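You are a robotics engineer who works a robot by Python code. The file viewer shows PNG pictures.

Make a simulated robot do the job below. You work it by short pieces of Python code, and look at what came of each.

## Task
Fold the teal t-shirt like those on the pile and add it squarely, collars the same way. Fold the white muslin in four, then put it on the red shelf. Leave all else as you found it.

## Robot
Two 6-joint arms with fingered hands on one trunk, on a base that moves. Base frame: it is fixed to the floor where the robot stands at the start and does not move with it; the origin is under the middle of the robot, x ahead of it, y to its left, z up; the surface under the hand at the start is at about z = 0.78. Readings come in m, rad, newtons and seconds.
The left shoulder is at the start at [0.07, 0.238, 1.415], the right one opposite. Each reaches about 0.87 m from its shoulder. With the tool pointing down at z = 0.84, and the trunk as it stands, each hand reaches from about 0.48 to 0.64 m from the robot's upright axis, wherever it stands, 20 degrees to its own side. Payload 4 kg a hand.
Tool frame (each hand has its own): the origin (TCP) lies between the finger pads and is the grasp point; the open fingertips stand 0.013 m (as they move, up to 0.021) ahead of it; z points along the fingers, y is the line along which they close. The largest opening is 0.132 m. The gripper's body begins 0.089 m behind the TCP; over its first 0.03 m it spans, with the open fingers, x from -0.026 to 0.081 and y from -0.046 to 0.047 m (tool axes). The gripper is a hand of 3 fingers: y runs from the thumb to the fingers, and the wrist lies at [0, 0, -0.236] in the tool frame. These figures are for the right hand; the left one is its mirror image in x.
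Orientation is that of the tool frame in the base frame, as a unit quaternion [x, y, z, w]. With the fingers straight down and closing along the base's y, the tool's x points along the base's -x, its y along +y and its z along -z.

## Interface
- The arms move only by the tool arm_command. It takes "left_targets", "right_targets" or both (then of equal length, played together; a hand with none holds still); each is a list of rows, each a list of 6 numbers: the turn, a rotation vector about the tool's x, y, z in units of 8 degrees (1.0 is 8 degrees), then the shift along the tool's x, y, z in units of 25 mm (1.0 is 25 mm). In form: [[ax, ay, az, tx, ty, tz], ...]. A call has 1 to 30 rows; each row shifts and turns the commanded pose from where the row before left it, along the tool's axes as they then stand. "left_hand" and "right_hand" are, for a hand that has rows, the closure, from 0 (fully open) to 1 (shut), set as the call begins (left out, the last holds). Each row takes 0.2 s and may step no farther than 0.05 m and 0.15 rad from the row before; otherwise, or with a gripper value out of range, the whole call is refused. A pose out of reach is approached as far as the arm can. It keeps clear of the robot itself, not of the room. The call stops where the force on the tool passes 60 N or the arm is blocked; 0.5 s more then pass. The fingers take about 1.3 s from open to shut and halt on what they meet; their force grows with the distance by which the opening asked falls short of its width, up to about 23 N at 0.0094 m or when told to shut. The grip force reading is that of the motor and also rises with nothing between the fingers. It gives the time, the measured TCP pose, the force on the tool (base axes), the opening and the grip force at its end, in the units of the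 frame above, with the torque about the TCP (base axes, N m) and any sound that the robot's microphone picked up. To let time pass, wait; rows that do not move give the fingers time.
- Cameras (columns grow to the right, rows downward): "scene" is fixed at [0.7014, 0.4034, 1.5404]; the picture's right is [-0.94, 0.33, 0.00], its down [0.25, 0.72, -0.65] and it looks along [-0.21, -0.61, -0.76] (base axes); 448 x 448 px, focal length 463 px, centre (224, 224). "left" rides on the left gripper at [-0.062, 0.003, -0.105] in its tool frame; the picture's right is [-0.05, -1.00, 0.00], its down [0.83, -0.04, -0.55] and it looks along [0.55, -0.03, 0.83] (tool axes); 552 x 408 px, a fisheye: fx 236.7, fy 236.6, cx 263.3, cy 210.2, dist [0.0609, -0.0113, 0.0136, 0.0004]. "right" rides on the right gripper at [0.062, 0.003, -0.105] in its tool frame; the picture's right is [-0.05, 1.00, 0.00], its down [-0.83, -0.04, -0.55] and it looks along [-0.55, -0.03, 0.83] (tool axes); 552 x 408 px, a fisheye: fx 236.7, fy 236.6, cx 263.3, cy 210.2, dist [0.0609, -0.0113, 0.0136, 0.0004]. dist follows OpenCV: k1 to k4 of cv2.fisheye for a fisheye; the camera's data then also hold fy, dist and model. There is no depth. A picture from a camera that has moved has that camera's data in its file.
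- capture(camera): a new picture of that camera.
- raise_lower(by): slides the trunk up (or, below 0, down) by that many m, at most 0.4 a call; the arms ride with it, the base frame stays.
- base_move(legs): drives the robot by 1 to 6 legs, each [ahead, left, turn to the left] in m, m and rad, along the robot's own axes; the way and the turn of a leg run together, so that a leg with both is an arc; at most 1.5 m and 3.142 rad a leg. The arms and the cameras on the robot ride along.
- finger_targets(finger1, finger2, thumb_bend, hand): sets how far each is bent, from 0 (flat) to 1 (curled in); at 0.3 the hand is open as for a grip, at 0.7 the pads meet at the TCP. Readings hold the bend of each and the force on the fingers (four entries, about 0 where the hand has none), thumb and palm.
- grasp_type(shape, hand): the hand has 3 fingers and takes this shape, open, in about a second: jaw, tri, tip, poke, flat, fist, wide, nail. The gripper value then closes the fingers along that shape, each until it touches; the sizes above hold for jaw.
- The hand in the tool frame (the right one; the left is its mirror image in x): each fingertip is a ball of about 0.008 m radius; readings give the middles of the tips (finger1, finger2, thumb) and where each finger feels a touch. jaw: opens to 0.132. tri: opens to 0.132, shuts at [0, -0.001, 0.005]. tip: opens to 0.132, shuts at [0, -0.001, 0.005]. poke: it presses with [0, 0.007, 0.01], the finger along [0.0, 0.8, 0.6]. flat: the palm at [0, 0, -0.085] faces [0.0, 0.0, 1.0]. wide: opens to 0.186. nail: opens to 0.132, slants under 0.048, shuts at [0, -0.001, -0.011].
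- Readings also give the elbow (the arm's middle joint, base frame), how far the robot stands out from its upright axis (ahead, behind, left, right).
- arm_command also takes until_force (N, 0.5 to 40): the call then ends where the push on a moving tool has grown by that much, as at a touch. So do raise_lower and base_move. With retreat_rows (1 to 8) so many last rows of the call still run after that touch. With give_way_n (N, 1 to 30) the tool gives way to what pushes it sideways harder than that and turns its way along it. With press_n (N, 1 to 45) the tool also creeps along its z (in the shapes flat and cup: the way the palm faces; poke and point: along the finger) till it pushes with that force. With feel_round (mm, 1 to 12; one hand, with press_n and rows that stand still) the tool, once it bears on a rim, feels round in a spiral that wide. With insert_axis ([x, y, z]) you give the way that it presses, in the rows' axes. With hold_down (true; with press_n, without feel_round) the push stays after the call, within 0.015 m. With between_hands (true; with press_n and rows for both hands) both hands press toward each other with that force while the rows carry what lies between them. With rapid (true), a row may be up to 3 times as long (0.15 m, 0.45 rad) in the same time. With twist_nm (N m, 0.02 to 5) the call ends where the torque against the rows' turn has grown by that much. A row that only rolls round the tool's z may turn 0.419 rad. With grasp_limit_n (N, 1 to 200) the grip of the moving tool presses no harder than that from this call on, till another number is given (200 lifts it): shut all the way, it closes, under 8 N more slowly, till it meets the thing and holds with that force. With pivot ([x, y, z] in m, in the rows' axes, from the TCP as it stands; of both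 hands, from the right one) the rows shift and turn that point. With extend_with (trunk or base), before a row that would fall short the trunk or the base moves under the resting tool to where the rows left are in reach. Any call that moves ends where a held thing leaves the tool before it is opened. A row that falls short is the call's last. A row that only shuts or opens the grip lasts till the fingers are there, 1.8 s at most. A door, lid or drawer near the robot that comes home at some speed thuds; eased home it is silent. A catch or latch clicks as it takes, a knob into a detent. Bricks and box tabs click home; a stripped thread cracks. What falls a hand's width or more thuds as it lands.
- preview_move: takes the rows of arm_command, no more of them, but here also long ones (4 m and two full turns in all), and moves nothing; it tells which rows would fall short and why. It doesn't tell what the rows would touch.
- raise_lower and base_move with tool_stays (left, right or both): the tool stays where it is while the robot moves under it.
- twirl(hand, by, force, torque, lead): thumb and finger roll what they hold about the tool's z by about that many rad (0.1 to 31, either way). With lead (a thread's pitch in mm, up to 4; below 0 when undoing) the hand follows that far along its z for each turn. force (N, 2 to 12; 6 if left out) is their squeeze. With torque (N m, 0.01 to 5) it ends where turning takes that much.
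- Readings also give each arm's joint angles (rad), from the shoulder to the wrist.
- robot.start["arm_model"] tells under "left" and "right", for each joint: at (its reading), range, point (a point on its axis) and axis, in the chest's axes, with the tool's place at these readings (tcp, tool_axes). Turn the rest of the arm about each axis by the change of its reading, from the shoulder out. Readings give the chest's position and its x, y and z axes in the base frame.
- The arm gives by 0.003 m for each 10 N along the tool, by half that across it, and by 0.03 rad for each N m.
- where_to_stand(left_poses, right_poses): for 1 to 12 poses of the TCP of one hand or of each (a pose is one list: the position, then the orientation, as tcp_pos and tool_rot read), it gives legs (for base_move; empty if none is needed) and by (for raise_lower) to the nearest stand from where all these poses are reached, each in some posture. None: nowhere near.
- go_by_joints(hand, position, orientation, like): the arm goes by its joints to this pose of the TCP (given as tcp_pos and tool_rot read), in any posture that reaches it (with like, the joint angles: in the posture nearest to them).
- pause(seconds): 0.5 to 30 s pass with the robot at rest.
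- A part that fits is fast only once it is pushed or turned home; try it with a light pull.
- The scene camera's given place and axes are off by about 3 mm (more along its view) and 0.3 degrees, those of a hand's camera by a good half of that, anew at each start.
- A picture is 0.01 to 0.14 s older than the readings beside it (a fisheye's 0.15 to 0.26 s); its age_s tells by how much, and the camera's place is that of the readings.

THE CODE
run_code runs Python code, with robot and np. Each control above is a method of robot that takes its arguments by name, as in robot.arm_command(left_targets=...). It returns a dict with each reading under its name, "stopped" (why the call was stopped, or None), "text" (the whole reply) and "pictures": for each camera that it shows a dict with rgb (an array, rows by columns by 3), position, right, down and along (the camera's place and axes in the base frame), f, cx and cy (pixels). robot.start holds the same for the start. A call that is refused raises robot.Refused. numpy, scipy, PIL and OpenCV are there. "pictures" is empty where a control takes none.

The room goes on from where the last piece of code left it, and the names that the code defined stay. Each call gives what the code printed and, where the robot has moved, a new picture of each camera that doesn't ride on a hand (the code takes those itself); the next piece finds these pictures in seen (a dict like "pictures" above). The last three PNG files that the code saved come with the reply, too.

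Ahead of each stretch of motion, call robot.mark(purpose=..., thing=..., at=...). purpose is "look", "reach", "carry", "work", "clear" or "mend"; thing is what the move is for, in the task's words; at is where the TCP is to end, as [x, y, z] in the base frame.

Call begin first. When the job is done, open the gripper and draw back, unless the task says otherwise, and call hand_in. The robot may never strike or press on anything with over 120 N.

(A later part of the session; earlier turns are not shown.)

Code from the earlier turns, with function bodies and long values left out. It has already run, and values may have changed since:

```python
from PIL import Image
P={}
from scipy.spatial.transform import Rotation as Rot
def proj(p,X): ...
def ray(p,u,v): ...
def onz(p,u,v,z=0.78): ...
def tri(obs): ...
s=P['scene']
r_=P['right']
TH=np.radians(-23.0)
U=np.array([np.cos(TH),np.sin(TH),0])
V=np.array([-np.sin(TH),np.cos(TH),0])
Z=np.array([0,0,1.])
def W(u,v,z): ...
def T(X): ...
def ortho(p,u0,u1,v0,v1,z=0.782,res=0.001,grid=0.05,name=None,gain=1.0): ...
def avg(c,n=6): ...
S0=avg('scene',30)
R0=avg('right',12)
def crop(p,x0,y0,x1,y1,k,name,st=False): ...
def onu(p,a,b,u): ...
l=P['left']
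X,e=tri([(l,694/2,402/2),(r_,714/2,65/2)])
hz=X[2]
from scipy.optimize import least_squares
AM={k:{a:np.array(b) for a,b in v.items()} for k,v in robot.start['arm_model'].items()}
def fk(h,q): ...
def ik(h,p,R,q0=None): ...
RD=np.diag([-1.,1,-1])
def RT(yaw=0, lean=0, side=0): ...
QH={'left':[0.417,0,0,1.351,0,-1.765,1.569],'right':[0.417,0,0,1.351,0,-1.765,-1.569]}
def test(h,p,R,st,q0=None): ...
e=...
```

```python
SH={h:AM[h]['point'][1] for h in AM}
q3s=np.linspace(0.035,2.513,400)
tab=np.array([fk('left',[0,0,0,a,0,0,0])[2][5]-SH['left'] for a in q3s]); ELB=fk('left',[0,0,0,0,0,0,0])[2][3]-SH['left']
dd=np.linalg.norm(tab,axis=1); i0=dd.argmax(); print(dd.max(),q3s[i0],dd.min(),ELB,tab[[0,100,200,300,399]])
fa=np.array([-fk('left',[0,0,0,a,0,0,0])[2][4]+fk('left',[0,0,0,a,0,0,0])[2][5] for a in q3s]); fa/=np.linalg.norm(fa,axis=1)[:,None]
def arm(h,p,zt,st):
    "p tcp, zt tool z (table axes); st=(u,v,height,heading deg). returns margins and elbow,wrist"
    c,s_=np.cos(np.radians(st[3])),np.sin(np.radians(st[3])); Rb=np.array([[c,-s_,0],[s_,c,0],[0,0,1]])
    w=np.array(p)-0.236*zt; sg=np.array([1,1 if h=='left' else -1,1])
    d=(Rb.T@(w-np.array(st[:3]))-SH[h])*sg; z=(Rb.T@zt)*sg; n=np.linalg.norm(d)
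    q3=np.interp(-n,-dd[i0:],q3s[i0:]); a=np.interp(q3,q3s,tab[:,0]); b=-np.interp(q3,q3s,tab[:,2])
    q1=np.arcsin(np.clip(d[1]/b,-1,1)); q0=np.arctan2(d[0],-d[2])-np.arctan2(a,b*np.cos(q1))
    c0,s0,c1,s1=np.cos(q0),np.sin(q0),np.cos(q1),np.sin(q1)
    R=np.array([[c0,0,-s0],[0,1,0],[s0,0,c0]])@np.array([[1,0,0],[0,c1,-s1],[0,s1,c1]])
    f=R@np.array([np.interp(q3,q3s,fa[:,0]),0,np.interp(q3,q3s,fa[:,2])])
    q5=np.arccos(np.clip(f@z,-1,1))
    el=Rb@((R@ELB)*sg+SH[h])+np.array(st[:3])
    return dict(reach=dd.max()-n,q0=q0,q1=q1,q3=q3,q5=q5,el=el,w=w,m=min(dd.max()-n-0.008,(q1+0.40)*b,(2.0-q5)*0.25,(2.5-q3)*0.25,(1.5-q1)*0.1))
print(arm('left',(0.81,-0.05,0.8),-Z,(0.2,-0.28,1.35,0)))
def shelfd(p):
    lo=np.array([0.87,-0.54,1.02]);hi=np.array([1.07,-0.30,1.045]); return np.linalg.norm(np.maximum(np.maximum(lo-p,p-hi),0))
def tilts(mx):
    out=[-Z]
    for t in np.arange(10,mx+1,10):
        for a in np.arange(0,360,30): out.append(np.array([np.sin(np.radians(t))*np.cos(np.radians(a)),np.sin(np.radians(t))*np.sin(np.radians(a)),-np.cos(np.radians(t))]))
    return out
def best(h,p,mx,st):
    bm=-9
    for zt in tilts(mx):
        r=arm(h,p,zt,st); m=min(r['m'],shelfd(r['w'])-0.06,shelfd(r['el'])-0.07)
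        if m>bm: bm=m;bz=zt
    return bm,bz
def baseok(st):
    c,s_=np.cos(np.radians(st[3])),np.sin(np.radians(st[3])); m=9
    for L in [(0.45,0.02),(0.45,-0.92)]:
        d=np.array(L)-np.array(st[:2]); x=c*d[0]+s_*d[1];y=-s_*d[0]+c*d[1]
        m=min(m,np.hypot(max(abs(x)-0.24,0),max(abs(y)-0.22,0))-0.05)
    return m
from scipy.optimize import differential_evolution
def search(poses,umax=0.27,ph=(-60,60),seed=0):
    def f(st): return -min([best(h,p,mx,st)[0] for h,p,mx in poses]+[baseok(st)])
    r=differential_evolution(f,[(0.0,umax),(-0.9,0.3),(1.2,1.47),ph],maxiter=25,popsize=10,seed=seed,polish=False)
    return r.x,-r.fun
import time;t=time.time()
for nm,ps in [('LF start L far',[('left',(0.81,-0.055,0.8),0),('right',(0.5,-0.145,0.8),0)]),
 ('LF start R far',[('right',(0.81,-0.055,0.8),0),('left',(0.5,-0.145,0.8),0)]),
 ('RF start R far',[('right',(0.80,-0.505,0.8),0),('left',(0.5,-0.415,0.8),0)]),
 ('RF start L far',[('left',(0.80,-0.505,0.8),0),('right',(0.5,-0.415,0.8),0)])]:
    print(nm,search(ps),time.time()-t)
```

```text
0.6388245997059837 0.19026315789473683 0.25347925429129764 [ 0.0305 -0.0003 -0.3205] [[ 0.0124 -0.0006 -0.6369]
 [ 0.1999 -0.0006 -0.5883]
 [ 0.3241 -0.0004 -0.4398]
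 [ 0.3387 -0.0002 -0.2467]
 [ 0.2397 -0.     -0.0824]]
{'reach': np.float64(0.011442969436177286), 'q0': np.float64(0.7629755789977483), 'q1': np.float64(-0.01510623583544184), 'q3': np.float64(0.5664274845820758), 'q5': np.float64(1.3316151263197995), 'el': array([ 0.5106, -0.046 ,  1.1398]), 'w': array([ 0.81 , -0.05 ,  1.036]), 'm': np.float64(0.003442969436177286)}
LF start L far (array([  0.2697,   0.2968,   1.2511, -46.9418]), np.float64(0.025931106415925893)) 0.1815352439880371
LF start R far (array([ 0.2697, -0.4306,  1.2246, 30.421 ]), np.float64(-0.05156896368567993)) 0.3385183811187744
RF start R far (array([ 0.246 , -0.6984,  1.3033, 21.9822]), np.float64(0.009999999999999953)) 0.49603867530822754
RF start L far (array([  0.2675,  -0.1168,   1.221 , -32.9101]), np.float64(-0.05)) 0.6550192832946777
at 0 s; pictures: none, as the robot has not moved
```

```python
print('cabinet',T(onz(l,445/2,245/2,0)),T(onz(l,218/2,157/2,0)),'bin',T(onz(l,400/2,80/2,0)))
print('column',onz(l,575/2,485/2,hz),onz(l,665/2,485/2,hz))
def LF(far,near,a,b): return [(far,(0.80,-0.06,0.8),a),(near,(0.5,-0.145,0.8),a),(far,(0.80,-0.196,0.92),b),(near,(0.5,-0.196,0.85),b),(far,(0.80,-0.332,0.81),b),(near,(0.5,-0.247,0.81),b)]
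def RF(far,near,a,b): return [(h,(p[0],-0.56-p[1],p[2]),m) for h,p,m in LF(far,near,a,b)]
for a,b in [(0,40),(10,40),(20,40),(30,40)]:
  for nm,ps in [('LF Rfar',LF('right','left',a,b)),('LF Lfar',LF('left','right',a,b)),('RF Rfar',RF('right','left',a,b)),('RF Lfar',RF('left','right',a,b))]:
    st,m=search(ps,umax=0.32); print(a,b,nm,st,round(m,3))
```

```text
cabinet [0.1771 0.5189 0.    ] [0.1782 1.0955 0.    ] bin [0.4653 0.7419 0.    ]
column [-0.0821  0.0997  0.2538] [-0.0754 -0.1055  0.2538]
0 40 LF Rfar [ 0.3192 -0.4846  1.202  38.7321] -0.029
0 40 LF Lfar [  0.3189   0.2798   1.2114 -51.7834] -0.014
0 40 RF Rfar [ 0.3154 -0.709   1.3605 38.4205] -0.022
0 40 RF Lfar [  0.3166  -0.1686   1.3555 -31.87  ] -0.039
10 40 LF Rfar [ 0.3195 -0.4746  1.2746 41.2467] 0.009
10 40 LF Lfar [  0.3189   0.293    1.2111 -57.4535] 0.0
10 40 RF Rfar [ 0.3175 -0.6829  1.2916 32.0656] -0.002
10 40 RF Lfar [  0.3166  -0.2101   1.3994 -29.051 ] -0.004
20 40 LF Rfar [ 0.3198 -0.4768  1.3109 45.2476] 0.038
20 40 LF Lfar [  0.3103   0.2872   1.2177 -59.78  ] 0.011
20 40 RF Rfar [ 0.317  -0.6644  1.2976 34.2428] 0.016
20 40 RF Lfar [  0.3162  -0.2337   1.4287 -29.817 ] 0.017
30 40 LF Rfar [ 0.3148 -0.4868  1.3289 46.6468] 0.047
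30 40 LF Lfar [  0.2696   0.2656   1.2246 -59.4406] 0.013
30 40 RF Rfar [ 0.3107 -0.6338  1.3726 40.8416] 0.031
30 40 RF Lfar [  0.3119  -0.2363   1.4309 -26.8273] 0.021
at 0 s; pictures: none, as the robot has not moved
```

```python
LAST=robot.start
def drive(u,v,hd,**kw):
    "to told table-axes pose; heading in table axes (deg)"
    global LAST
    x,y,h=LAST['robot x, y, heading']; g=W(u,v,0); th=np.radians(hd)+TH-h
    d=np.array([[np.cos(h),np.sin(h)],[-np.sin(h),np.cos(h)]])@(g[:2]-[x,y])
    if abs(th)>1e-4:
        M=np.array([[np.sin(th),-(1-np.cos(th))],[1-np.cos(th),np.sin(th)]])/th; d=np.linalg.solve(M,d)
    LAST=robot.base_move(legs=[[float(d[0]),float(d[1]),float(th)]],**kw); show(); return LAST
def stance():
    x,y,h=LAST['robot x, y, heading']; t=T(np.array([x,y,0])); return np.array([t[0],t[1],LAST['chest position'][2],np.degrees(h-TH)])
def show(r=None):
    r=r or LAST
    print('t',r['clock'],'stopped',r['stopped'],'stance',stance())
    for h in ['left','right']:
        print(' ',h,T(np.array(r[h+'_tcp_pos'])),'F',r[h+'_force'],'w',r[h+'_width'],'g',r[h+'_grip_force'],'q',np.round(r[h+'_joint angles'],2))
robot.mark(purpose='reach',thing='teal t-shirt',at=W(0.624,-0.66,0.983).tolist())
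drive(0.15,-0.39,23.1)
print(LAST['text'])
R1=avg('right',8); L1=avg('left',3)
Image.fromarray(R1['rgb']).resize((1104,816),Image.LANCZOS).save('a.png')
ortho(R1,0.7,1.1,-1.0,-0.6,z=0.812,res=0.0005,name='b.png')
ortho(R1,0.35,1.15,-1.1,0.1,name='c.png')
```

```text
t 3.2 stopped None stance [ 0.1424 -0.3864  1.415  22.3125]
  left [0.5583 0.0391 0.9291] F [0.0, 0.1, 0.2] w 0.1318 g 0.1 q [ 0.42  0.    0.    1.35 -0.   -1.76  1.57]
  right [ 0.6146 -0.6636  0.9834] F [0.0, -0.1, -0.2] w 0.1318 g 0.0 q [-0.57  1.44  0.    2.06  1.18 -1.13 -1.03]
clock: 3.2
left_tcp_pos: [0.5292, -0.1822, 0.9291]
left_tool_rot: [0.007, 1.0, 0.001, 0.0]
left_force: [0.0, 0.1, 0.2]
left_moment: [-0.02, -0.01, -0.01]
left_width: 0.1318
left_grip_force: 0.1
left_shape: jaw
left_bend: [0.3, 0.3, 0.3]
left_finger forces: [0.1, 0.1, 0.0, 0.0, 0.0, 0.0]
left_fingertips: [[-0.0117, 0.0742, 0.0057], [0.0124, 0.0735, 0.0051], [-0.0005, -0.0754, 0.004]]
left_joint angles: [0.419, 0.0, 0.0, 1.347, -0.002, -1.765, 1.569]
left_elbow: [0.212, -0.177, 1.135]
right_tcp_pos: [0.3064, -0.851, 0.9834]
right_tool_rot: [0.006, 1.0, 0.003, -0.002]
right_force: [0.0, -0.1, -0.2]
right_moment: [0.02, -0.01, 0.0]
right_width: 0.1318
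right_grip_force: 0.0
right_shape: jaw
right_bend: [0.3, 0.3, 0.3]
right_finger forces: [0.1, 0.1, 0.0, 0.1, 0.1, 0.1]
right_fingertips: [[0.0119, 0.074, 0.0053], [-0.0127, 0.0742, 0.0045], [0.0001, -0.0749, 0.0041]]
right_joint angles: [-0.567, 1.445, 0.0, 2.061, 1.183, -1.133, -1.03]
right_elbow: [0.048, -0.969, 1.365]
trunk travel left (down, up): [-0.861, 0.079]
robot x, y, heading: [-0.0199, -0.4113, -0.012]
stands out: [0.63, 0.24, 0.32, 0.63]
chest position: [-0.0158, -0.4141, 1.415]
chest axes: [[0.9999, -0.0118, -0.002], [0.0118, 0.9999, 0.0013], [0.002, -0.0013, 1.0]]
at 3 s; pictures: scene, a.png, b.png, c.png
```

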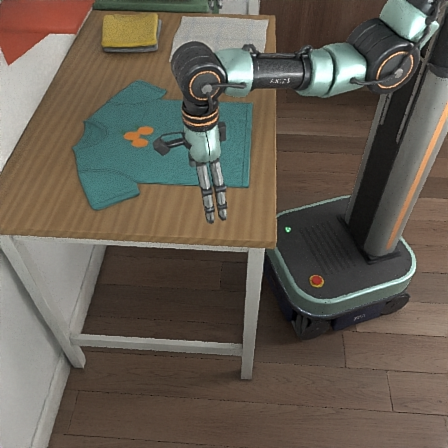

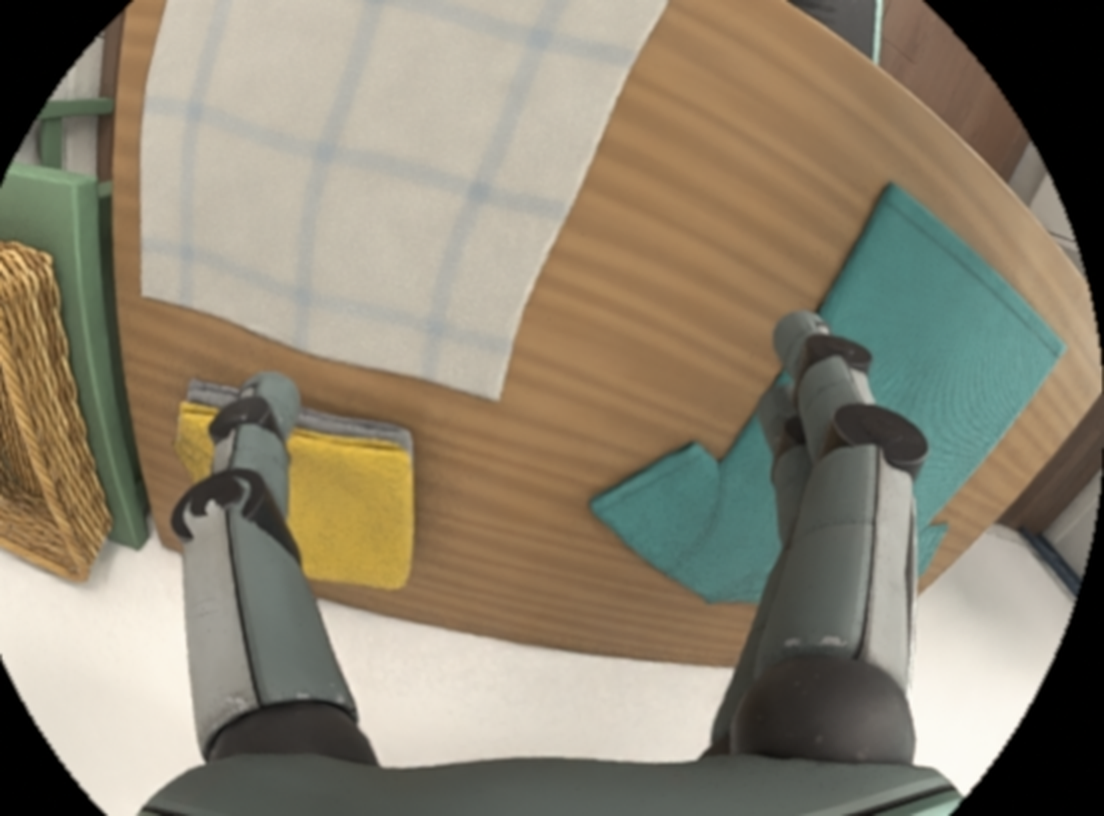

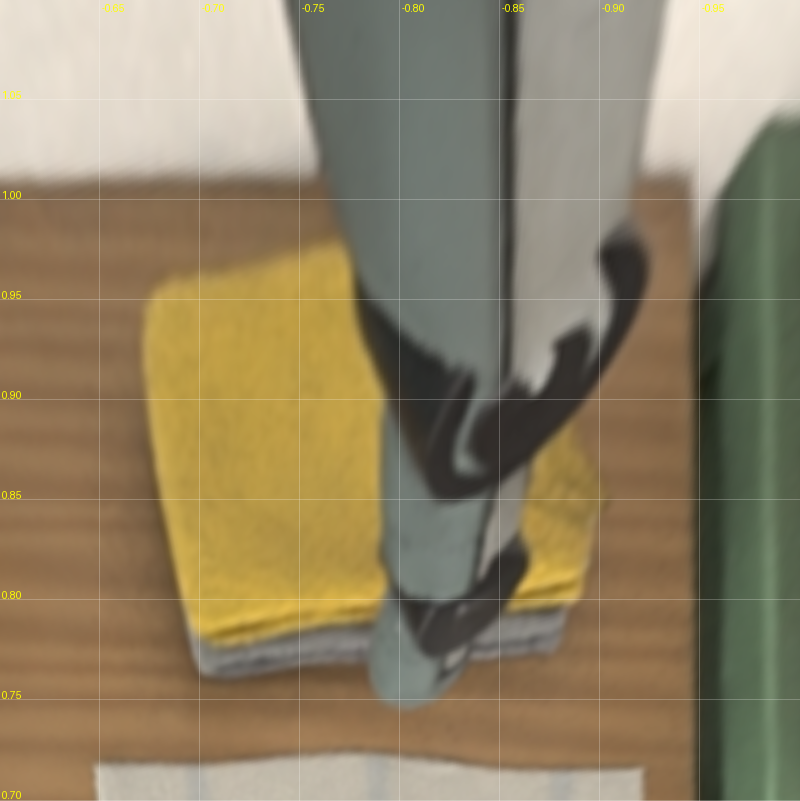

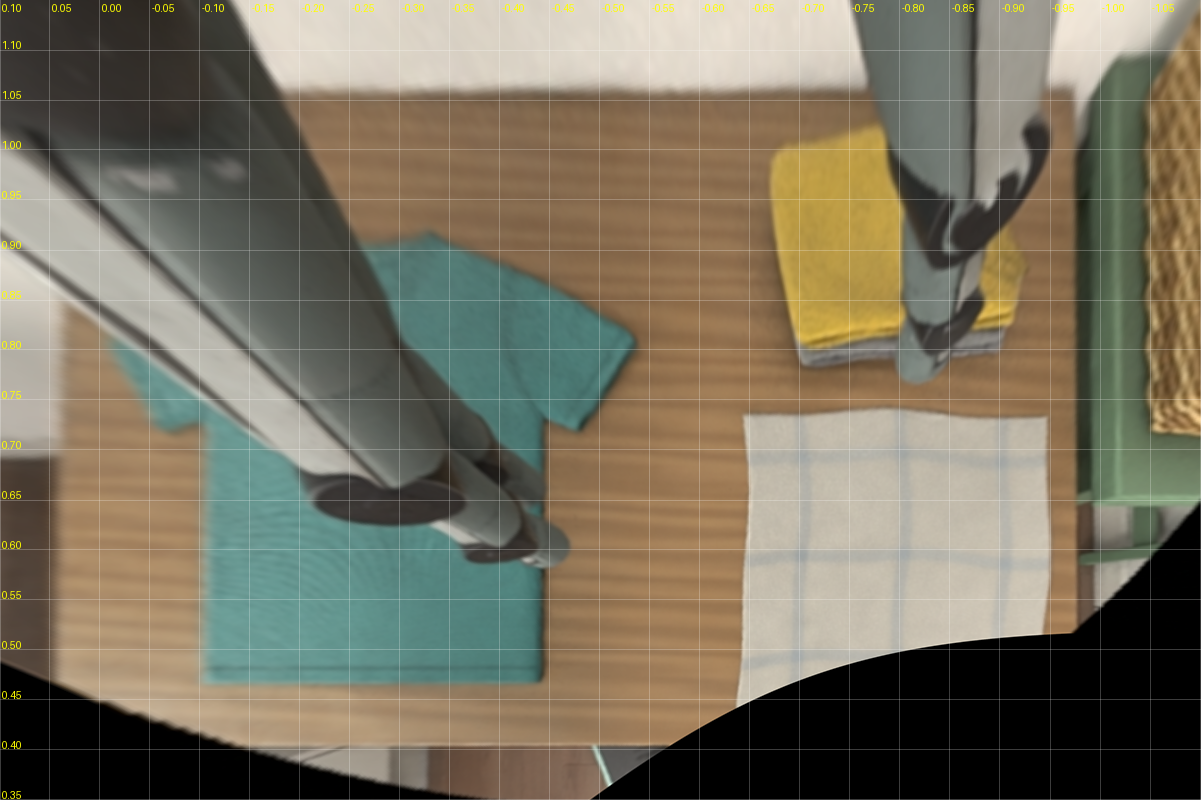

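```python
from scipy.interpolate import CubicSpline, PchipInterpolator
from scipy.spatial.transform import RotationSpline, Slerp
RB=np.array([U,V,Z]).T   # table -> base
def pose(h,r=None):
    r=r or LAST; return T(np.array(r[h+'_tcp_pos'])), RB.T@Rot.from_quat(r[h+'_tool_rot']).as_matrix()
def torows(p0,R0,poses):
    rows=[]
    for p,R in poses:
        rows.append(np.r_[Rot.from_matrix(R0.T@R).as_rotvec()/np.radians(8),R0.T@(p-p0)/0.025].tolist()); p0,R0=p,R
    return rows
def curve(keys,ts=None):
    ps=np.array([k[0] for k in keys],float); Rs=Rot.from_matrix(np.array([k[1] for k in keys]))
    if ts is None:
        d=np.maximum(np.linalg.norm(np.diff(ps,axis=0),axis=1)/0.05,(Rs[:-1].inv()*Rs[1:]).magnitude()/0.15)+1e-6
        ts=np.r_[0,np.cumsum(d)]/d.sum()
    f=PchipInterpolator(ts,ps); g=RotationSpline(ts,Rs) if len(keys)>2 else Slerp(ts,Rs)
    return lambda t:(f(t),g(np.clip(t,0,1)).as_matrix())
def sample(c,n,ease=0.5):
    t=np.arange(1,n+1)/n; t=(1-ease)*t+ease*(1-np.cos(np.pi*t))/2
    return [c(x) for x in t]
def okrows(rows,ms=0.045,mr=0.14):
    a=np.array(rows); return np.linalg.norm(a[:,3:],axis=1).max()*0.025<ms and np.linalg.norm(a[:,:3],axis=1).max()*np.radians(8)<mr
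def plan(n=None,ms=0.04,ease=0.5,ts=None,**hk):
    cs={h:curve([pose(h)]+[(np.array(p,float),R) for p,R in k],ts) for h,k in hk.items()}
    for m in ([n] if n else range(2,61)):
        S={h:sample(cs[h],m,ease) for h in cs}; rows={h:torows(*pose(h),S[h]) for h in cs}
        if all(okrows(r,ms) for r in rows.values()): break
    return rows,S
def check(S,st=None,v=False):
    st=stance() if st is None else st
    for h in S:
        A=[arm(h,p,R[:,2],st) for p,R in S[h]]
        print(h,'n',len(A),'min margin %.3f'%min(a['m'] for a in A),'reach %.3f q1 %.2f q5 %.2f'%(min(a['reach'] for a in A),min(a['q1'] for a in A),max(a['q5'] for a in A)),'shelf wrist %.3f elbow %.3f'%(min(shelfd(a['w']) for a in A),min(shelfd(a['el']) for a in A)))
def prev(rows):
    print(robot.preview_move(**{h+'_targets':r for h,r in rows.items()})['text'][:900])
def run(rows,quiet=False,**kw):
    global LAST
    n=len(next(iter(rows.values())))
    for i in range(0,n,30):
        LAST=robot.arm_command(**{h+'_targets':r[i:i+30] for h,r in rows.items()},**kw)
        if LAST['stopped']: break
    if not quiet: show()
    return LAST
def mark(pu,th,p): robot.mark(purpose=pu,thing=th,at=[float(x) for x in W(*p)])
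def big(p,name,k=2): Image.fromarray(p['rgb']).resize((p['rgb'].shape[1]*k,p['rgb'].shape[0]*k),Image.LANCZOS).save(name)
tgt=(0.77,-0.76,0.93)
rows,S=plan(right=[(tgt,RT(-20))]); check(S); prev(rows)
mark('look','pile of t-shirts',tgt); run(rows)
R2=avg('right',10); big(R2,'a.png')
ortho(R2,0.7,1.1,-1.0,-0.6,z=0.812,res=0.0005,name='b.png')
```

```text
right n 7 min margin 0.026 reach 0.072 q1 0.82 q5 1.51 shelf wrist 0.270 elbow 0.499
every row is in reach
right fingertips at the last pose, as now bent (base frame): [[0.452, -0.938, 0.927], [0.469, -0.954, 0.927], [0.359, -1.055, 0.928]]
t 5.6 stopped None stance [ 0.1424 -0.3863  1.415  22.3125]
  left [0.5584 0.0395 0.9287] F [0.2, 0.1, 0.4] w 0.1318 g 0.0 q [ 0.42  0.    0.    1.35 -0.   -1.76  1.57]
  right [ 0.7691 -0.76    0.9317] F [0.2, 0.3, 0.5] w 0.1318 g 0.1 q [ 0.18  0.84  0.    1.21  0.83 -1.5  -1.1 ]
at 6 s; pictures: scene, a.png, b.png
```

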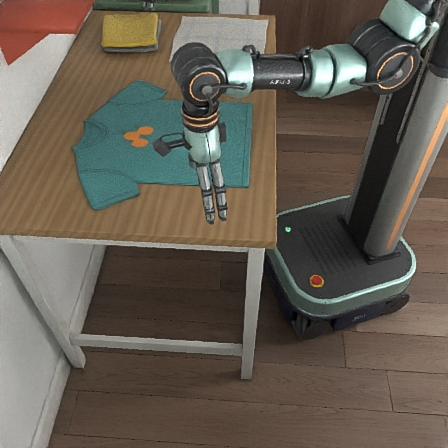

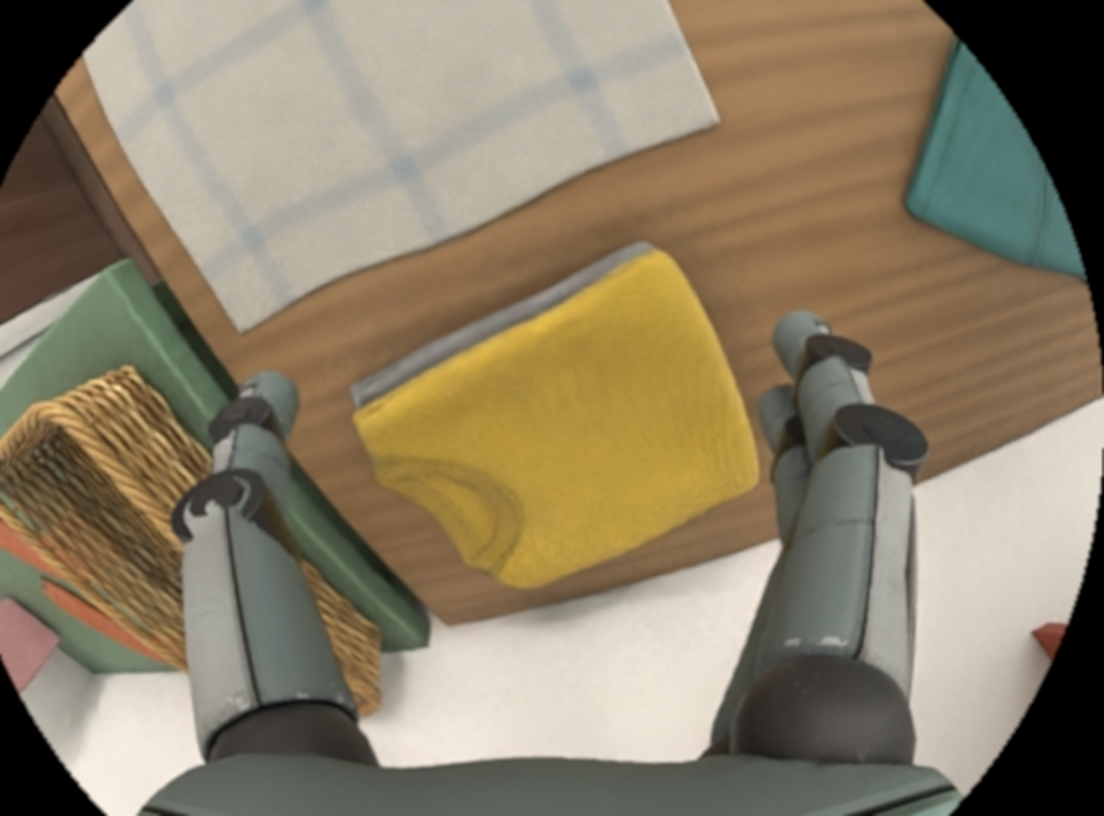

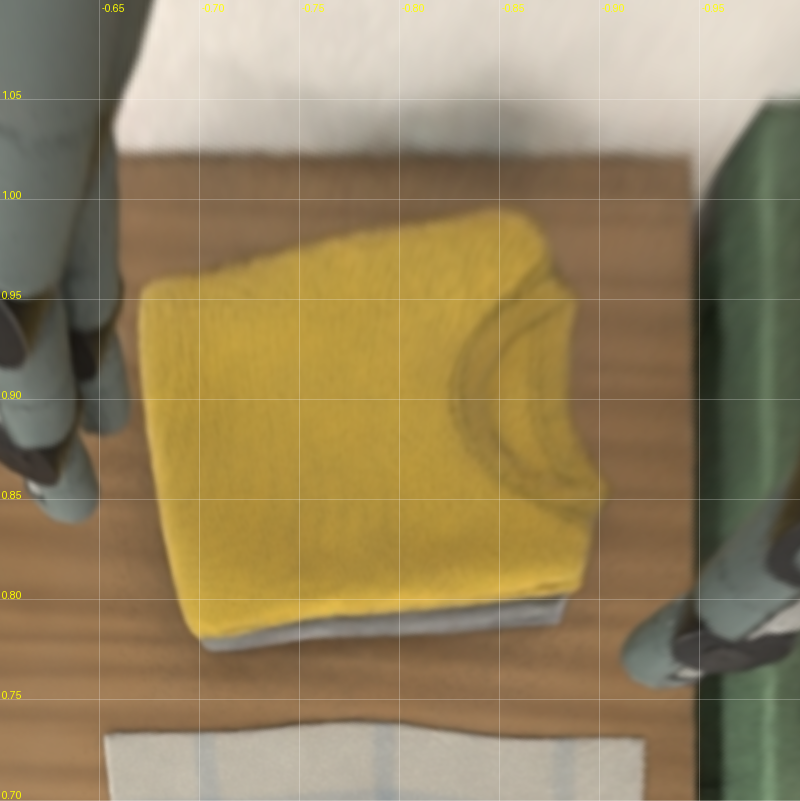

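```python
def colclear(st):
    c,s_=np.cos(np.radians(st[3])),np.sin(np.radians(st[3]))
    return 0.405-max(st[0]+c*x-s_*y for x,y in [(-0.075,0.11),(-0.075,-0.11),(-0.25,0.11),(-0.25,-0.11)])
def search(poses,umax=0.36,ph=(-60,60),seed=0,it=40):
    def f(st): return -min([best(h,p,mx,st)[0] for h,p,mx in poses]+[baseok(st)+0.02,colclear(st)-0.03])
    r=differential_evolution(f,[(0.0,umax),(-0.9,0.0),(1.2,1.47),ph],maxiter=it,popsize=12,seed=seed,polish=False)
    return r.x,-r.fun
def C(un,uf,du,sh,a,b,far='right',near='left'):
    out=[]
    for d,v,z,m in [(0,-0.193,0.80,a),(du,-0.193+sh-0.18,0.97,b),(du,-0.193+sh,0.80,b),(du,-0.369+sh,0.80,a),(du,-0.369+sh+0.15,0.96,b)]:
        out+=[(far,(uf+d,v,z),m),(near,(un+d,v,z),m)]
    return out
for un,uf,du,sh in [(0.51,0.84,-0.03,0.08),(0.51,0.84,0,0.1),(0.51,0.82,0,0.08),(0.50,0.84,-0.03,0.0)]:
  for a,b in [(0,30),(10,30)]:
    for far,near in [('right','left'),('left','right')]:
        ps=C(un,uf,du,sh,a,b,far,near); st,m=search(ps,it=25); print(un,uf,du,sh,a,b,far,st,round(m,3),[round(best(h,p,mx,st)[0],3) for h,p,mx in ps])
```

```text
0.51 0.84 -0.03 0.08 0 30 right [ 0.3579 -0.6226  1.2351 42.5438] -0.022 [np.float64(-0.022), np.float64(-0.011), np.float64(0.009), np.float64(-0.003), np.float64(0.009), np.float64(0.098), np.float64(0.001), np.float64(-0.022), np.float64(0.034), np.float64(0.047)]
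0.51 0.84 -0.03 0.08 0 30 left [  0.3598  -0.0005   1.4383 -31.1607] -0.036 [np.float64(0.012), np.float64(-0.036), np.float64(0.041), np.float64(0.067), np.float64(0.109), np.float64(0.032), np.float64(-0.036), np.float64(0.061), np.float64(0.08), np.float64(-0.016)]
0.51 0.84 -0.03 0.08 10 30 right [ 0.3499 -0.5643  1.3657 43.247 ] 0.004 [np.float64(0.005), np.float64(0.082), np.float64(0.067), np.float64(0.005), np.float64(0.004), np.float64(0.13), np.float64(0.037), np.float64(0.005), np.float64(0.05), np.float64(0.094)]
0.51 0.84 -0.03 0.08 10 30 left [  0.3539  -0.0064   1.4375 -29.9409] -0.03 [np.float64(0.037), np.float64(0.001), np.float64(0.04), np.float64(0.064), np.float64(0.111), np.float64(0.027), np.float64(-0.008), np.float64(0.099), np.float64(0.082), np.float64(-0.022)]
0.51 0.84 0 0.1 0 30 right [ 0.3589 -0.6054  1.2371 39.5284] -0.02 [np.float64(-0.02), np.float64(-0.012), np.float64(0.021), np.float64(-0.003), np.float64(-0.015), np.float64(0.105), np.float64(-0.017), np.float64(-0.016), np.float64(0.003), np.float64(0.048)]
0.51 0.84 0 0.1 0 30 left [  0.3581  -0.0013   1.4095 -24.8981] -0.043 [np.float64(0.009), np.float64(-0.032), np.float64(0.027), np.float64(0.037), np.float64(0.102), np.float64(0.002), np.float64(-0.04), np.float64(0.042), np.float64(0.077), np.float64(-0.043)]
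0.51 0.84 0 0.1 10 30 right [ 0.3538 -0.5556  1.262  35.8863] -0.003 [np.float64(0.012), np.float64(0.046), np.float64(0.021), np.float64(-0.003), np.float64(-0.001), np.float64(0.099), np.float64(0.007), np.float64(-0.0), np.float64(0.022), np.float64(0.056)]
0.51 0.84 0 0.1 10 30 left [  0.3573  -0.002    1.4378 -24.1489] -0.03 [np.float64(0.017), np.float64(0.026), np.float64(0.032), np.float64(0.056), np.float64(0.092), np.float64(0.019), np.float64(-0.028), np.float64(0.099), np.float64(0.083), np.float64(-0.03)]
0.51 0.82 0 0.08 0 30 right [ 0.3576 -0.625   1.2529 41.3064] -0.027 [np.float64(-0.027), np.float64(0.002), np.float64(0.015), np.float64(-0.006), np.float64(-0.006), np.float64(0.111), np.float64(-0.009), np.float64(-0.022), np.float64(0.019), np.float64(0.067)]
0.51 0.82 0 0.08 0 30 left [  0.3575  -0.0001   1.4192 -29.0805] -0.04 [np.float64(0.026), np.float64(-0.04), np.float64(0.032), np.float64(0.062), np.float64(0.098), np.float64(0.015), np.float64(-0.037), np.float64(0.051), np.float64(0.073), np.float64(-0.03)]
0.51 0.82 0 0.08 10 30 right [ 0.343  -0.5866  1.2631 36.856 ] -0.003 [np.float64(-0.003), np.float64(0.048), np.float64(0.017), np.float64(-0.003), np.float64(-0.002), np.float64(0.106), np.float64(-0.003), np.float64(0.003), np.float64(0.022), np.float64(0.046)]
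0.51 0.82 0 0.08 10 30 left [  0.3444  -0.0109   1.4302 -25.4939] -0.03 [np.float64(0.034), np.float64(0.006), np.float64(0.027), np.float64(0.063), np.float64(0.101), np.float64(0.018), np.float64(-0.023), np.float64(0.099), np.float64(0.074), np.float64(-0.029)]
0.5 0.84 -0.03 0.0 0 30 right [ 0.3594 -0.668   1.2453 43.8933] -0.058 [np.float64(-0.058), np.float64(-0.001), np.float64(-0.001), np.float64(-0.003), np.float64(0.006), np.float64(0.102), np.float64(0.0), np.float64(-0.058), np.float64(0.053), np.float64(0.048)]
0.5 0.84 -0.03 0.0 0 30 left [  0.359   -0.0023   1.3963 -33.0819] -0.065 [np.float64(0.046), np.float64(-0.065), np.float64(0.014), np.float64(0.059), np.float64(0.102), np.float64(0.078), np.float64(-0.063), np.float64(0.113), np.float64(0.049), np.float64(0.017)]
0.5 0.84 -0.03 0.0 10 30 right [ 0.3574 -0.6518  1.2314 40.9779] -0.016 [np.float64(-0.015), np.float64(0.03), np.float64(-0.013), np.float64(-0.003), np.float64(0.0), np.float64(0.09), np.float64(0.0), np.float64(-0.016), np.float64(0.033), np.float64(0.034)]
0.5 0.84 -0.03 0.0 10 30 left [  0.3564  -0.0227   1.4151 -32.2613] -0.03 [np.float64(0.07), np.float64(-0.029), np.float64(0.023), np.float64(0.07), np.float64(0.093), np.float64(0.07), np.float64(-0.03), np.float64(0.137), np.float64(0.057), np.float64(0.026)]
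at 6 s; pictures: none, as the robot has not moved
```

```python
def op(un,uf,v0,vt,ve,du,a,b,zt=0.97):
    out=[]
    for d,v,z,m in [(0,v0,0.80,a),(du,vt,zt,b),(du,ve,0.80,b)]:
        out+=[('right',(uf+d,v,z),m),('left',(un+d,v,z),m)]
    return out
for nm,ps in [('L',op(0.51,0.84,-0.193,-0.32,-0.15,-0.02,0,20)),('L',op(0.51,0.84,-0.193,-0.32,-0.15,-0.02,10,30)),('L',op(0.51,0.83,-0.193,-0.193,-0.193,0,0,0,0.82)),
   ('R',op(0.49,0.82,-0.325,-0.17,-0.33,0,0,20)),('R',op(0.49,0.82,-0.325,-0.17,-0.33,0,10,30)),('R',op(0.51,0.84,-0.369,-0.20,-0.37,-0.02,10,30)),('R',op(0.51,0.84,-0.369,-0.20,-0.37,-0.02,20,30))]:
    for um in (0.28,0.34):
        st,m=search(ps,umax=um,ph=(0,60),it=30); print(nm,ps[0][2],ps[2][2],st,round(m,3),[(round(float(best(h,p,mx,st)[0]),3)) for h,p,mx in ps])
```

```text
L 0 20 [ 0.2783 -0.5824  1.2096 34.4861] -0.053 [-0.053, -0.024, -0.005, -0.05, -0.01, 0.066]
L 0 20 [ 0.3381 -0.5536  1.2685 32.6892] -0.024 [-0.024, 0.018, -0.014, -0.024, -0.019, 0.089]
L 10 30 [ 0.2765 -0.5304  1.2495 26.6514] -0.02 [-0.02, 0.037, 0.014, -0.019, -0.001, 0.091]
L 10 30 [ 0.3353 -0.5666  1.3219 37.8545] -0.003 [-0.002, 0.076, 0.047, -0.003, 0.001, 0.123]
L 0 0 [ 0.2798 -0.5555  1.2143 37.5246] -0.014 [-0.014, -0.01, -0.009, -0.014, -0.014, -0.01]
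L 0 0 [ 0.3399 -0.5649  1.2599 40.7453] 0.007 [0.007, 0.012, 0.014, 0.007, 0.007, 0.012]
R 0 20 [ 0.2796 -0.6628  1.3084 40.0119] -0.016 [-0.013, -0.016, -0.014, 0.014, 0.042, 0.047]
R 0 20 [ 0.3227 -0.6813  1.3594 47.0084] -0.01 [-0.01, 0.0, 0.005, 0.05, 0.05, 0.074]
R 10 30 [ 0.2778 -0.682   1.3097 44.634 ] 0.02 [0.021, 0.021, 0.02, 0.064, 0.05, 0.08]
R 10 30 [ 0.322  -0.654   1.3246 41.7213] 0.03 [0.03, 0.03, 0.032, 0.079, 0.05, 0.092]
R 10 30 [ 0.2795 -0.7254  1.2771 43.8491] 0.007 [0.01, 0.007, 0.012, 0.054, 0.054, 0.076]
R 10 30 [ 0.3395 -0.6287  1.4378 42.4011] 0.011 [0.011, 0.013, 0.05, 0.111, 0.06, 0.11]
R 20 30 [ 0.2789 -0.6641  1.3755 42.8728] 0.035 [0.038, 0.035, 0.036, 0.101, 0.063, 0.086]
R 20 30 [ 0.3149 -0.6137  1.4187 38.1332] 0.04 [0.04, 0.042, 0.041, 0.105, 0.057, 0.094]
at 6 s; pictures: none, as the robot has not moved
```

```python
crop(R2,500,290,552,350,12,'a.png')
X,e=tri([(R0,168/6-.5,180+1155/6-.5),(R2,1034/2-.25,631/2-.25)]);print('shelf far front bottom corner',T(X),e)
for z in (1.02,1.03,1.04): print(z,T(onz(S0,76.3,33.5,z)),T(onz(S0,1,31,z)),T(onz(S0,75,26.5,z+0.018)),T(onz(S0,93,0,z+0.018)),T(onz(S0,20,0.8,z+0.018)))
# shirt outline from scene
im=ortho(S0,0.42,0.98,-0.58,0.02,z=0.782,res=0.0005,name='b.png')
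a=np.array(ortho(S0,0.42,0.98,-0.58,0.02,z=0.782,res=0.001,grid=0)).astype(int); m=(a[...,1]-a[...,0])>5
for u in (0.49,0.55,0.62,0.70,0.815):
    j=np.where(m[int((0.98-u)/0.001)])[0]; print('u',u,0.02-j.min()*.001,0.02-j.max()*.001)
for v in (-0.13,-0.193,-0.28,-0.369,-0.43):
    i=np.where(m[:,int((0.02-v)/0.001)])[0]; print('v',v,0.98-i.min()*.001,0.98-i.max()*.001)
```

```text
shelf far front bottom corner [ 0.9462 -0.5808  1.0058] [0.028829315275078423, 0.028829315275077958]
1.02 [ 0.8877 -0.3425  1.02  ] [ 1.0629 -0.3429  1.02  ] [ 0.8853 -0.3394  1.038 ] [ 0.8778 -0.4726  1.038 ] [ 1.053  -0.4571  1.038 ]
1.03 [ 0.88   -0.3236  1.03  ] [ 1.0518 -0.3239  1.03  ] [ 0.8774 -0.3198  1.048 ] [ 0.8701 -0.4504  1.048 ] [ 1.0417 -0.4351  1.048 ]
1.04 [ 0.8723 -0.3046  1.04  ] [ 1.0408 -0.305   1.04  ] [ 0.8695 -0.3002  1.058 ] [ 0.8623 -0.4281  1.058 ] [ 1.0305 -0.4132  1.058 ]
u 0.49 -0.113 -0.444
u 0.55 -0.113 -0.445
u 0.62 -0.112 -0.445
u 0.7 -0.113 -0.446
u 0.815 -0.023000000000000003 -0.537
v -0.13 0.884 0.48
v -0.193 0.9079999999999999 0.48
v -0.28 0.9119999999999999 0.479
v -0.369 0.906 0.479
v -0.43 0.881 0.479
at 6 s; pictures: a.png, b.png
```

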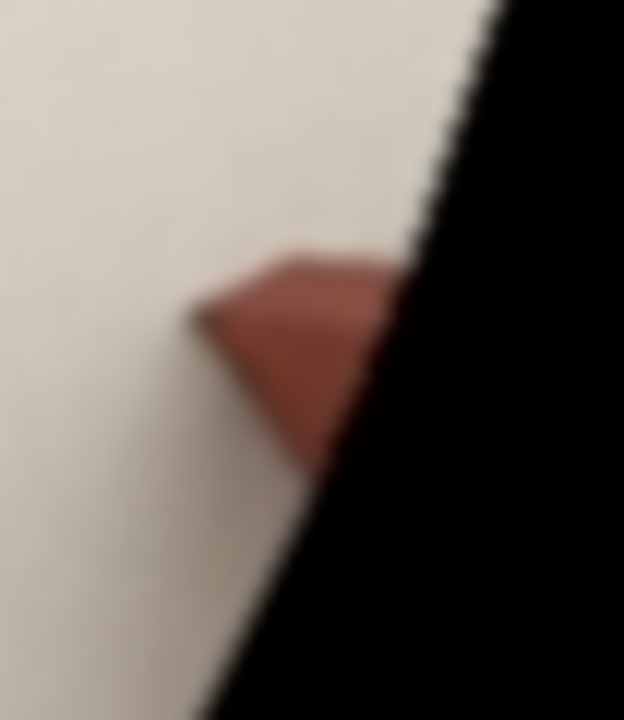

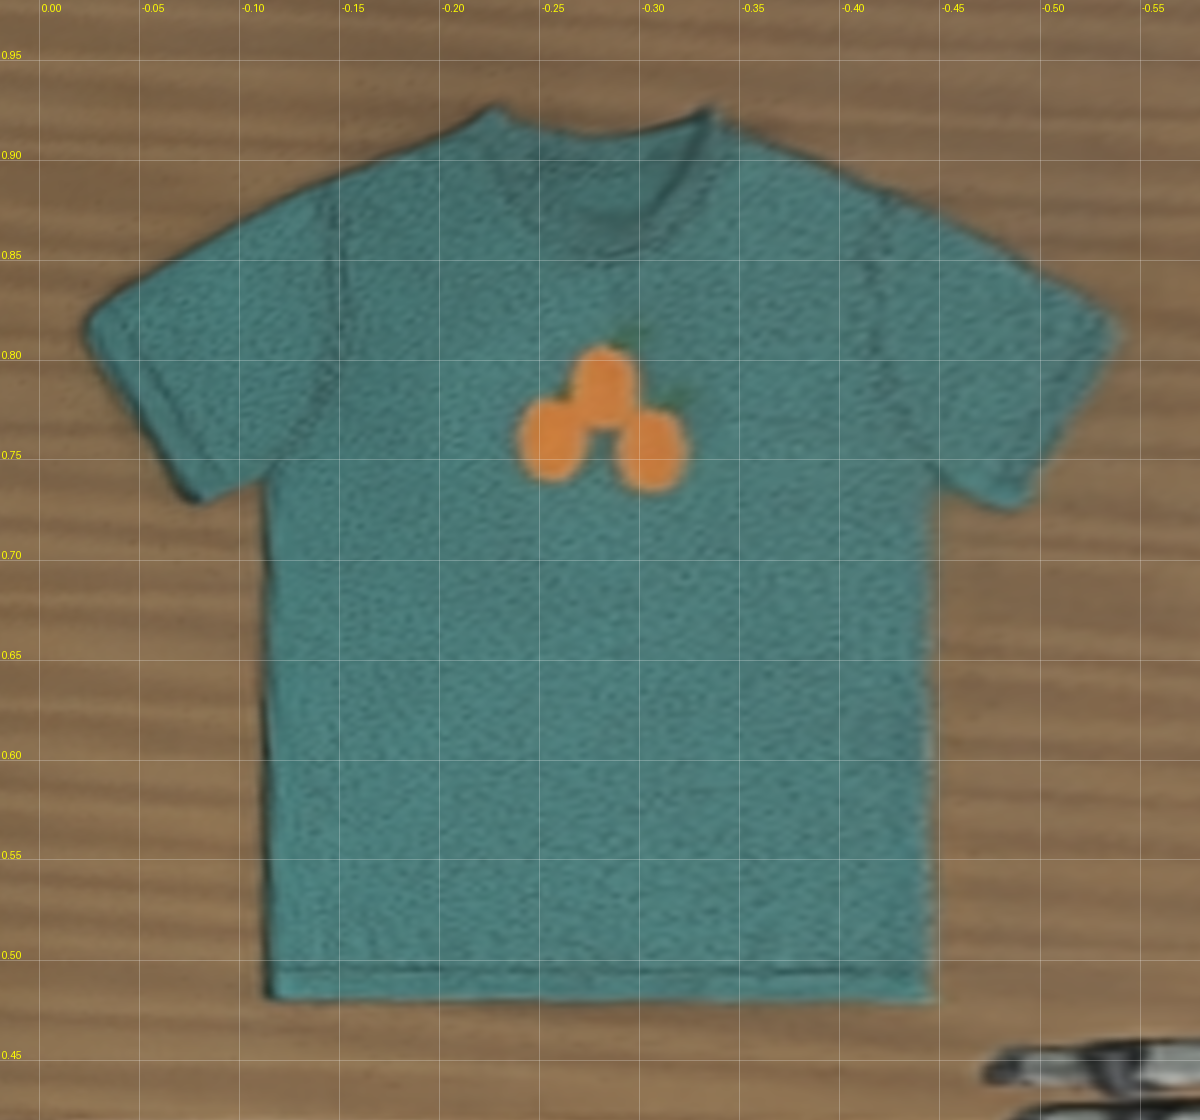

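```python
def shelfd(p):
    lo=np.array([0.872,-0.54,1.02]);hi=np.array([1.07,-0.31,1.05]); return np.linalg.norm(np.maximum(np.maximum(lo-p,p-hi),0))
def fixed(poses,umax=0.33,ph=(0,60),vmin=-0.9):
    def ms(st): return [arm(h,p,R[:,2],st)['m'] for h,p,R in poses]+[baseok(st)+0.01,colclear(st)-0.04]
    r=differential_evolution(lambda st:-min(ms(st)),[(0,umax),(vmin,0),(1.2,1.47),ph],maxiter=60,popsize=15,seed=0,polish=False)
    print(r.x,np.round(ms(r.x),3)); return r.x
def baseok(st):
    c,s_=np.cos(np.radians(st[3])),np.sin(np.radians(st[3])); m=9
    for L in [(0.45,0.02),(0.45,-0.945)]:
        d=np.array(L)-np.array(st[:2]); x=c*d[0]+s_*d[1];y=-s_*d[0]+c*d[1]
        m=min(m,np.hypot(max(abs(x)-0.24,0),max(abs(y)-0.22,0))-0.06)
    return m
for sd in (0,10,20,30):
  for nl in (0,8):
    ps=[('right',(0.845,-0.367,0.795),RT(0,11)),('left',(0.51,-0.367,0.795),RT(0,nl)),('right',(0.815,-0.21,0.965),RT(0,11,sd)),('left',(0.48,-0.22,0.95),RT(0,0,0)),('right',(0.815,-0.385,0.80),RT(0,11)),('left',(0.48,-0.385,0.80),RT(0,0,-10))]
    print(sd,nl,end=' '); fixed(ps)
```

```text
0 0 [ 0.3299 -0.611   1.47   40.5773] [-0.011 -0.016 -0.016  0.057  0.015  0.013  0.062  0.02 ]
0 8 [ 0.33   -0.6159  1.4699 43.3183] [-0.005 -0.01  -0.01   0.048  0.02   0.006  0.052  0.014]
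10 0 [ 0.33   -0.6735  1.4103 42.9579] [-0.004 -0.004 -0.004  0.009  0.023  0.027  0.011  0.015]
10 8 [ 0.33   -0.6724  1.4072 44.0143] [0.002 0.002 0.002 0.008 0.029 0.02  0.009 0.013]
20 0 [ 0.33   -0.6886  1.3937 43.7368] [-0.002 -0.002 -0.002 -0.002  0.025  0.029 -0.002  0.013]
20 8 [ 0.33   -0.6802  1.4    44.5703] [0.003 0.003 0.006 0.003 0.03  0.021 0.003 0.011]
30 0 [ 0.3299 -0.6889  1.3937 43.7793] [-0.002 -0.002  0.006 -0.002  0.025  0.029 -0.002  0.013]
30 8 [ 0.33   -0.6801  1.4002 44.5777] [0.003 0.003 0.014 0.003 0.03  0.021 0.003 0.011]
at 6 s; pictures: none, as the robot has not moved
```

```python
def RL(yaw=0,lean=0,side=0):
    "yaw about up, then lean about the closing axis, then side tilt about the tool's x (side>0: fingers point to the tool's +y side)"
    return Rot.from_euler('z',yaw,degrees=True).as_matrix()@Rot.from_euler('y',-lean,degrees=True).as_matrix()@Rot.from_euler('x',side,degrees=True).as_matrix()@RD
for fy,fl,uf,ny,nl,un in [(15,10,0.845,0,0,0.50),(15,10,0.845,-10,10,0.50),(0,10,0.845,0,10,0.50),(0,0,0.80,0,0,0.50),(15,8,0.835,-10,8,0.50)]:
    ps=[('right',(uf,-0.367,0.795),RL(fy,fl)),('left',(un,-0.367,0.795),RL(ny,nl)),('right',(uf-.03,-0.21,0.965),RL(fy,fl,25)),('left',(un-.03,-0.22,0.95),RL(ny,nl,0)),('right',(uf-.03,-0.385,0.80),RL(fy,fl)),('left',(un-.03,-0.385,0.80),RL(ny,nl,-10))]
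    print(fy,fl,uf,ny,nl,'shelf %.3f'%shelfd(np.array(ps[0][1])-0.236*ps[0][2][:,2]),end=' '); st=fixed(ps)
ps=[('right',(0.845,-0.367,0.795),RL(15,10)),('left',(0.5,-0.367,0.795),RL(-10,10)),('right',(0.815,-0.21,0.965),RL(15,10,25)),('left',(0.47,-0.22,0.95),RL(-10,10,0)),('right',(0.815,-0.385,0.80),RL(15,10)),('left',(0.47,-0.385,0.80),RL(-10,10,-10))]
st=fixed(ps)
def rel(p,R,st,to=None):
    "pose at stance st -> same pose relative to the robot at stance 'to' (now)"
    to=stance() if to is None else to
    Q=Rot.from_euler('z',to[3]-st[3],degrees=True).as_matrix()
    return Q@(np.array(p)-st[:3])+to[:3], Q@R
for h,p,R in ps:
    q,e,pts=test(h,p,R,st); print(h,p,'%.4f'%e,q.round(2),pts[3].round(2),pts[5].round(2))
for i in (0,2,4):
    rows={h:torows(*pose(h),[rel(p,R,st)]) for h,p,R in ps[i:i+2]}; prev(rows)
```

```text
15 10 0.845 0 0 shelf 0.067 [ 0.33   -0.6842  1.401  43.5792] [0.002 0.002 0.028 0.002 0.029 0.033 0.002 0.014]
15 10 0.845 -10 10 shelf 0.067 [ 0.3299 -0.6721  1.3774 41.024 ] [0.015 0.015 0.015 0.021 0.043 0.043 0.015 0.02 ]
0 10 0.845 0 10 shelf 0.068 [ 0.33   -0.6766  1.3888 43.5248] [0.007 0.007 0.007 0.028 0.035 0.04  0.007 0.014]
0 0 0.8 0 0 shelf 0.072 [ 0.3299 -0.6848  1.3987 43.7557] [0.    0.    0.002 0.    0.027 0.032 0.001 0.013]
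15 8 0.835 -10 8 shelf 0.069 [ 0.3299 -0.6749  1.3794 41.1821] [0.012 0.012 0.013 0.013 0.04  0.041 0.012 0.019]
[ 0.3299 -0.6721  1.3774 41.024 ] [0.015 0.015 0.015 0.021 0.043 0.043 0.015 0.02 ]
right (0.845, -0.367, 0.795) 0.0000 [ 0.57 -0.26  0.    0.72 -0.34 -1.18 -0.88] [ 0.63 -0.62  1.13] [ 0.81 -0.38  1.03]
left (0.5, -0.367, 0.795) 0.0000 [-0.35 -0.34  0.    1.85 -0.18 -1.39  0.57] [ 0.24 -0.58  1.08] [ 0.46 -0.36  1.03]
right (0.815, -0.21, 0.965) 0.0000 [ 0.71 -0.37  0.    0.93 -0.03 -1.28 -0.96] [ 0.62 -0.58  1.17] [ 0.8  -0.32  1.18]
left (0.47, -0.22, 0.95) 0.0000 [-0.04  0.23  0.    2.1   0.38 -1.92  0.86] [ 0.19 -0.38  1.06] [ 0.43 -0.21  1.18]
right (0.815, -0.385, 0.8) 0.0000 [ 0.4  -0.3   0.    0.99 -0.38 -1.28 -0.93] [ 0.59 -0.64  1.11] [ 0.78 -0.4   1.03]
left (0.47, -0.385, 0.8) 0.0000 [-0.35 -0.23  0.    1.88  0.03 -1.57  0.59] [ 0.21 -0.55  1.07] [ 0.44 -0.34  1.03]
left hand would fall short: row 1 (row 1: the arm would meet the robot's body; short by 0.116 m and 0.401 rad; no clear posture reaches the last pose from here; it does with the base -0.071 m ahead and -0.071 to the left; it does with the tool turned by [-0.157, 0.209, -0.052] rad about the base axes; with extend_with the robot looks for a place from which the rows are in reach)
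right hand would fall short: row 1 (row 1: the arm would meet the robot's body; short by 0.045 m and 0.035 rad; the last pose is in reach with the trunk moved by 0.05 m; with extend_with the robot looks for a place from which the rows are in reach)
left fingertips at the last pose, as now bent (base frame): [[0.375, -0.26, 0.831], [0.361, -0.242, 0.826], [0.251, -0.343, 0.829]]
right fingertips at the last pose, as now bent (base frame): [[0.591, -0.455, 0.828], [0.612, -0.466, 0.832], [0.535, -0.593, 0.83]]
right hand would fall short: row 1 (row 1: the arm would meet the robot's body; short by 0.127 m and 0.122 rad; the last pose is in reach with the trunk moved by -0.4 m; with extend_with the robot looks for a place from which the rows are in reach)
left fingertips at the last pose, as now bent (base frame): [[0.45, -0.13, 0.986], [0.436, -0.112, 0.981], [0.326, -0.213, 0.984]]
right fingertips at the last pose, as now bent (base frame): [[0.666, -0.32, 1.029], [0.687, -0.331, 1.034], [0.625, -0.451, 0.97]]
left hand would fall short: row 1 (row 1: the arm would meet the robot's body; short by 0.051 m and 0.157 rad; no clear posture reaches the last pose from here; it does with the base -0.1 m ahead and 0.0 to the left; it does with the tool turned by [-0.157, 0.209, -0.052] rad about the base axes; with extend_with the robot looks for a place from which the rows are in reach)
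right hand would fall short: row 1 (row 1: the arm would meet the robot's body; short by 0.085 m and 0.052 rad; no clear posture reaches the last pose from here; it does with the base 0.0 m ahead and 0.1 to the left; it does with the tool turned by [0.244, 0.087, 0.035] rad about the base axes; with extend_with the robot looks for a place from which the rows are in reach)
left fingertips at the last pose, as now bent (base frame): [[0.341, -0.257, 0.823], [0.326, -0.238, 0.819], [0.215, -0.335, 0.847]]
right fingertip
at 6 s; pictures: scene
```

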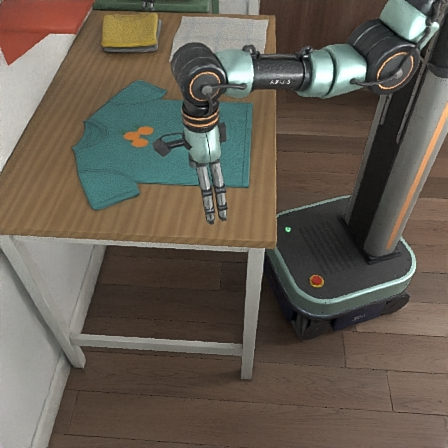

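```python
def okpose(h,x,y,dz,R=None):
    # wrist at robot-frame x,y and dz from chest; hand down
    st=stance(); Q=Rot.from_euler('z',st[3],degrees=True).as_matrix()
    p=Q@np.array([x,y,dz-0.236])+st[:3]; Rr=Q@RD
    mid=Q@np.array([min(x,0.5),0.24*np.sign(1 if h=='left' else -1),dz-0.236])+st[:3]
    t=robot.preview_move(**{h+'_targets':torows(*pose(h),[(mid,Rr),(p,Rr)])})['text']
    return t.startswith('every'),t
t0=time.time()
res=[]
for dz in (-0.2,-0.3,-0.4):
    for x in (0.3,0.36,0.42,0.5,0.58,0.63):
        if np.hypot(x-0.067,dz)>0.63: continue
        ok,t=okpose('left',x,0.24,dz)
        if not ok: print(dz,x,'base not ok',t[:130]); continue
        lo,hi=-0.05,0.24
        for k in range(5):
            m=(lo+hi)/2
            ok,t=okpose('left',x,m,dz)
            if ok: hi=m
            else: lo=m; why=t[:110]
        a=arm('left',(x,hi,dz-0.236),-Z,(0,0,0,0))
        res.append((dz,x,hi,a['q0'],a['q1'],a['q3'])); print(np.round(res[-1],3),why[40:])
print(time.time()-t0)
```

```text
-0.2 0.3 base not ok left hand would fall short: row 1, 2 (row 1: joint 5 at its end (1 is at the shoulder); short by 0.042 m and 0.0 rad; the last pos
-0.2 0.36 base not ok left hand would fall short: row 1, 2 (row 1: joint 5 at its end (1 is at the shoulder); short by 0.037 m and 0.0 rad; the last pos
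-0.2 0.42 base not ok left hand would fall short: row 1, 2 (row 1: joint 5 at its end (1 is at the shoulder); short by 0.017 m and 0.0 rad; the last pos
[-0.2    0.5    0.186  0.322 -0.162  1.629] : the arm would meet the robot's body; short by 0.007 m and 0.0 rad; t
[-0.2    0.58   0.131  0.597 -0.233  1.184] : the arm would meet the robot's body; short by 0.006 m and 0.0 rad; t
[-0.2    0.63   0.068  0.889 -0.295  0.654] : the arm would meet the robot's body; short by 0.049 m and 0.0 rad; a
[-0.3    0.3    0.204 -0.362 -0.176  2.048] : the arm would meet the robot's body; short by 0.01 m and 0.0 rad; no
[-0.3    0.36   0.195 -0.17  -0.178  1.886] : the arm would meet the robot's body; short by 0.009 m and 0.0 rad; t
[-0.3    0.42   0.186  0.018 -0.173  1.692] : the arm would meet the robot's body; short by 0.007 m and 0.0 rad; t
[-0.3    0.5    0.167  0.28  -0.174  1.362] : the arm would meet the robot's body; short by 0.011 m and 0.0 rad; n
[-0.3    0.58   0.104  0.634 -0.243  0.796] : the arm would meet the robot's body; short by 0.005 m and 0.0 rad; t
[-0.4    0.3    0.186 -0.321 -0.173  1.693] : the arm would meet the robot's body; short by 0.008 m and 0.0 rad; t
[-0.4    0.36   0.177 -0.137 -0.174  1.531] : the arm would meet the robot's body; short by 0.008 m and 0.0 rad; t
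[-0.4    0.42   0.167  0.057 -0.169  1.324] : the arm would meet the robot's body; short by 0.005 m and 0.0 rad; t
[-0.4    0.5    0.149  0.36  -0.169  0.92 ] : the arm would meet the robot's body; short by 0.006 m and 0.0 rad; t
20.036025285720825
at 6 s; pictures: scene
```

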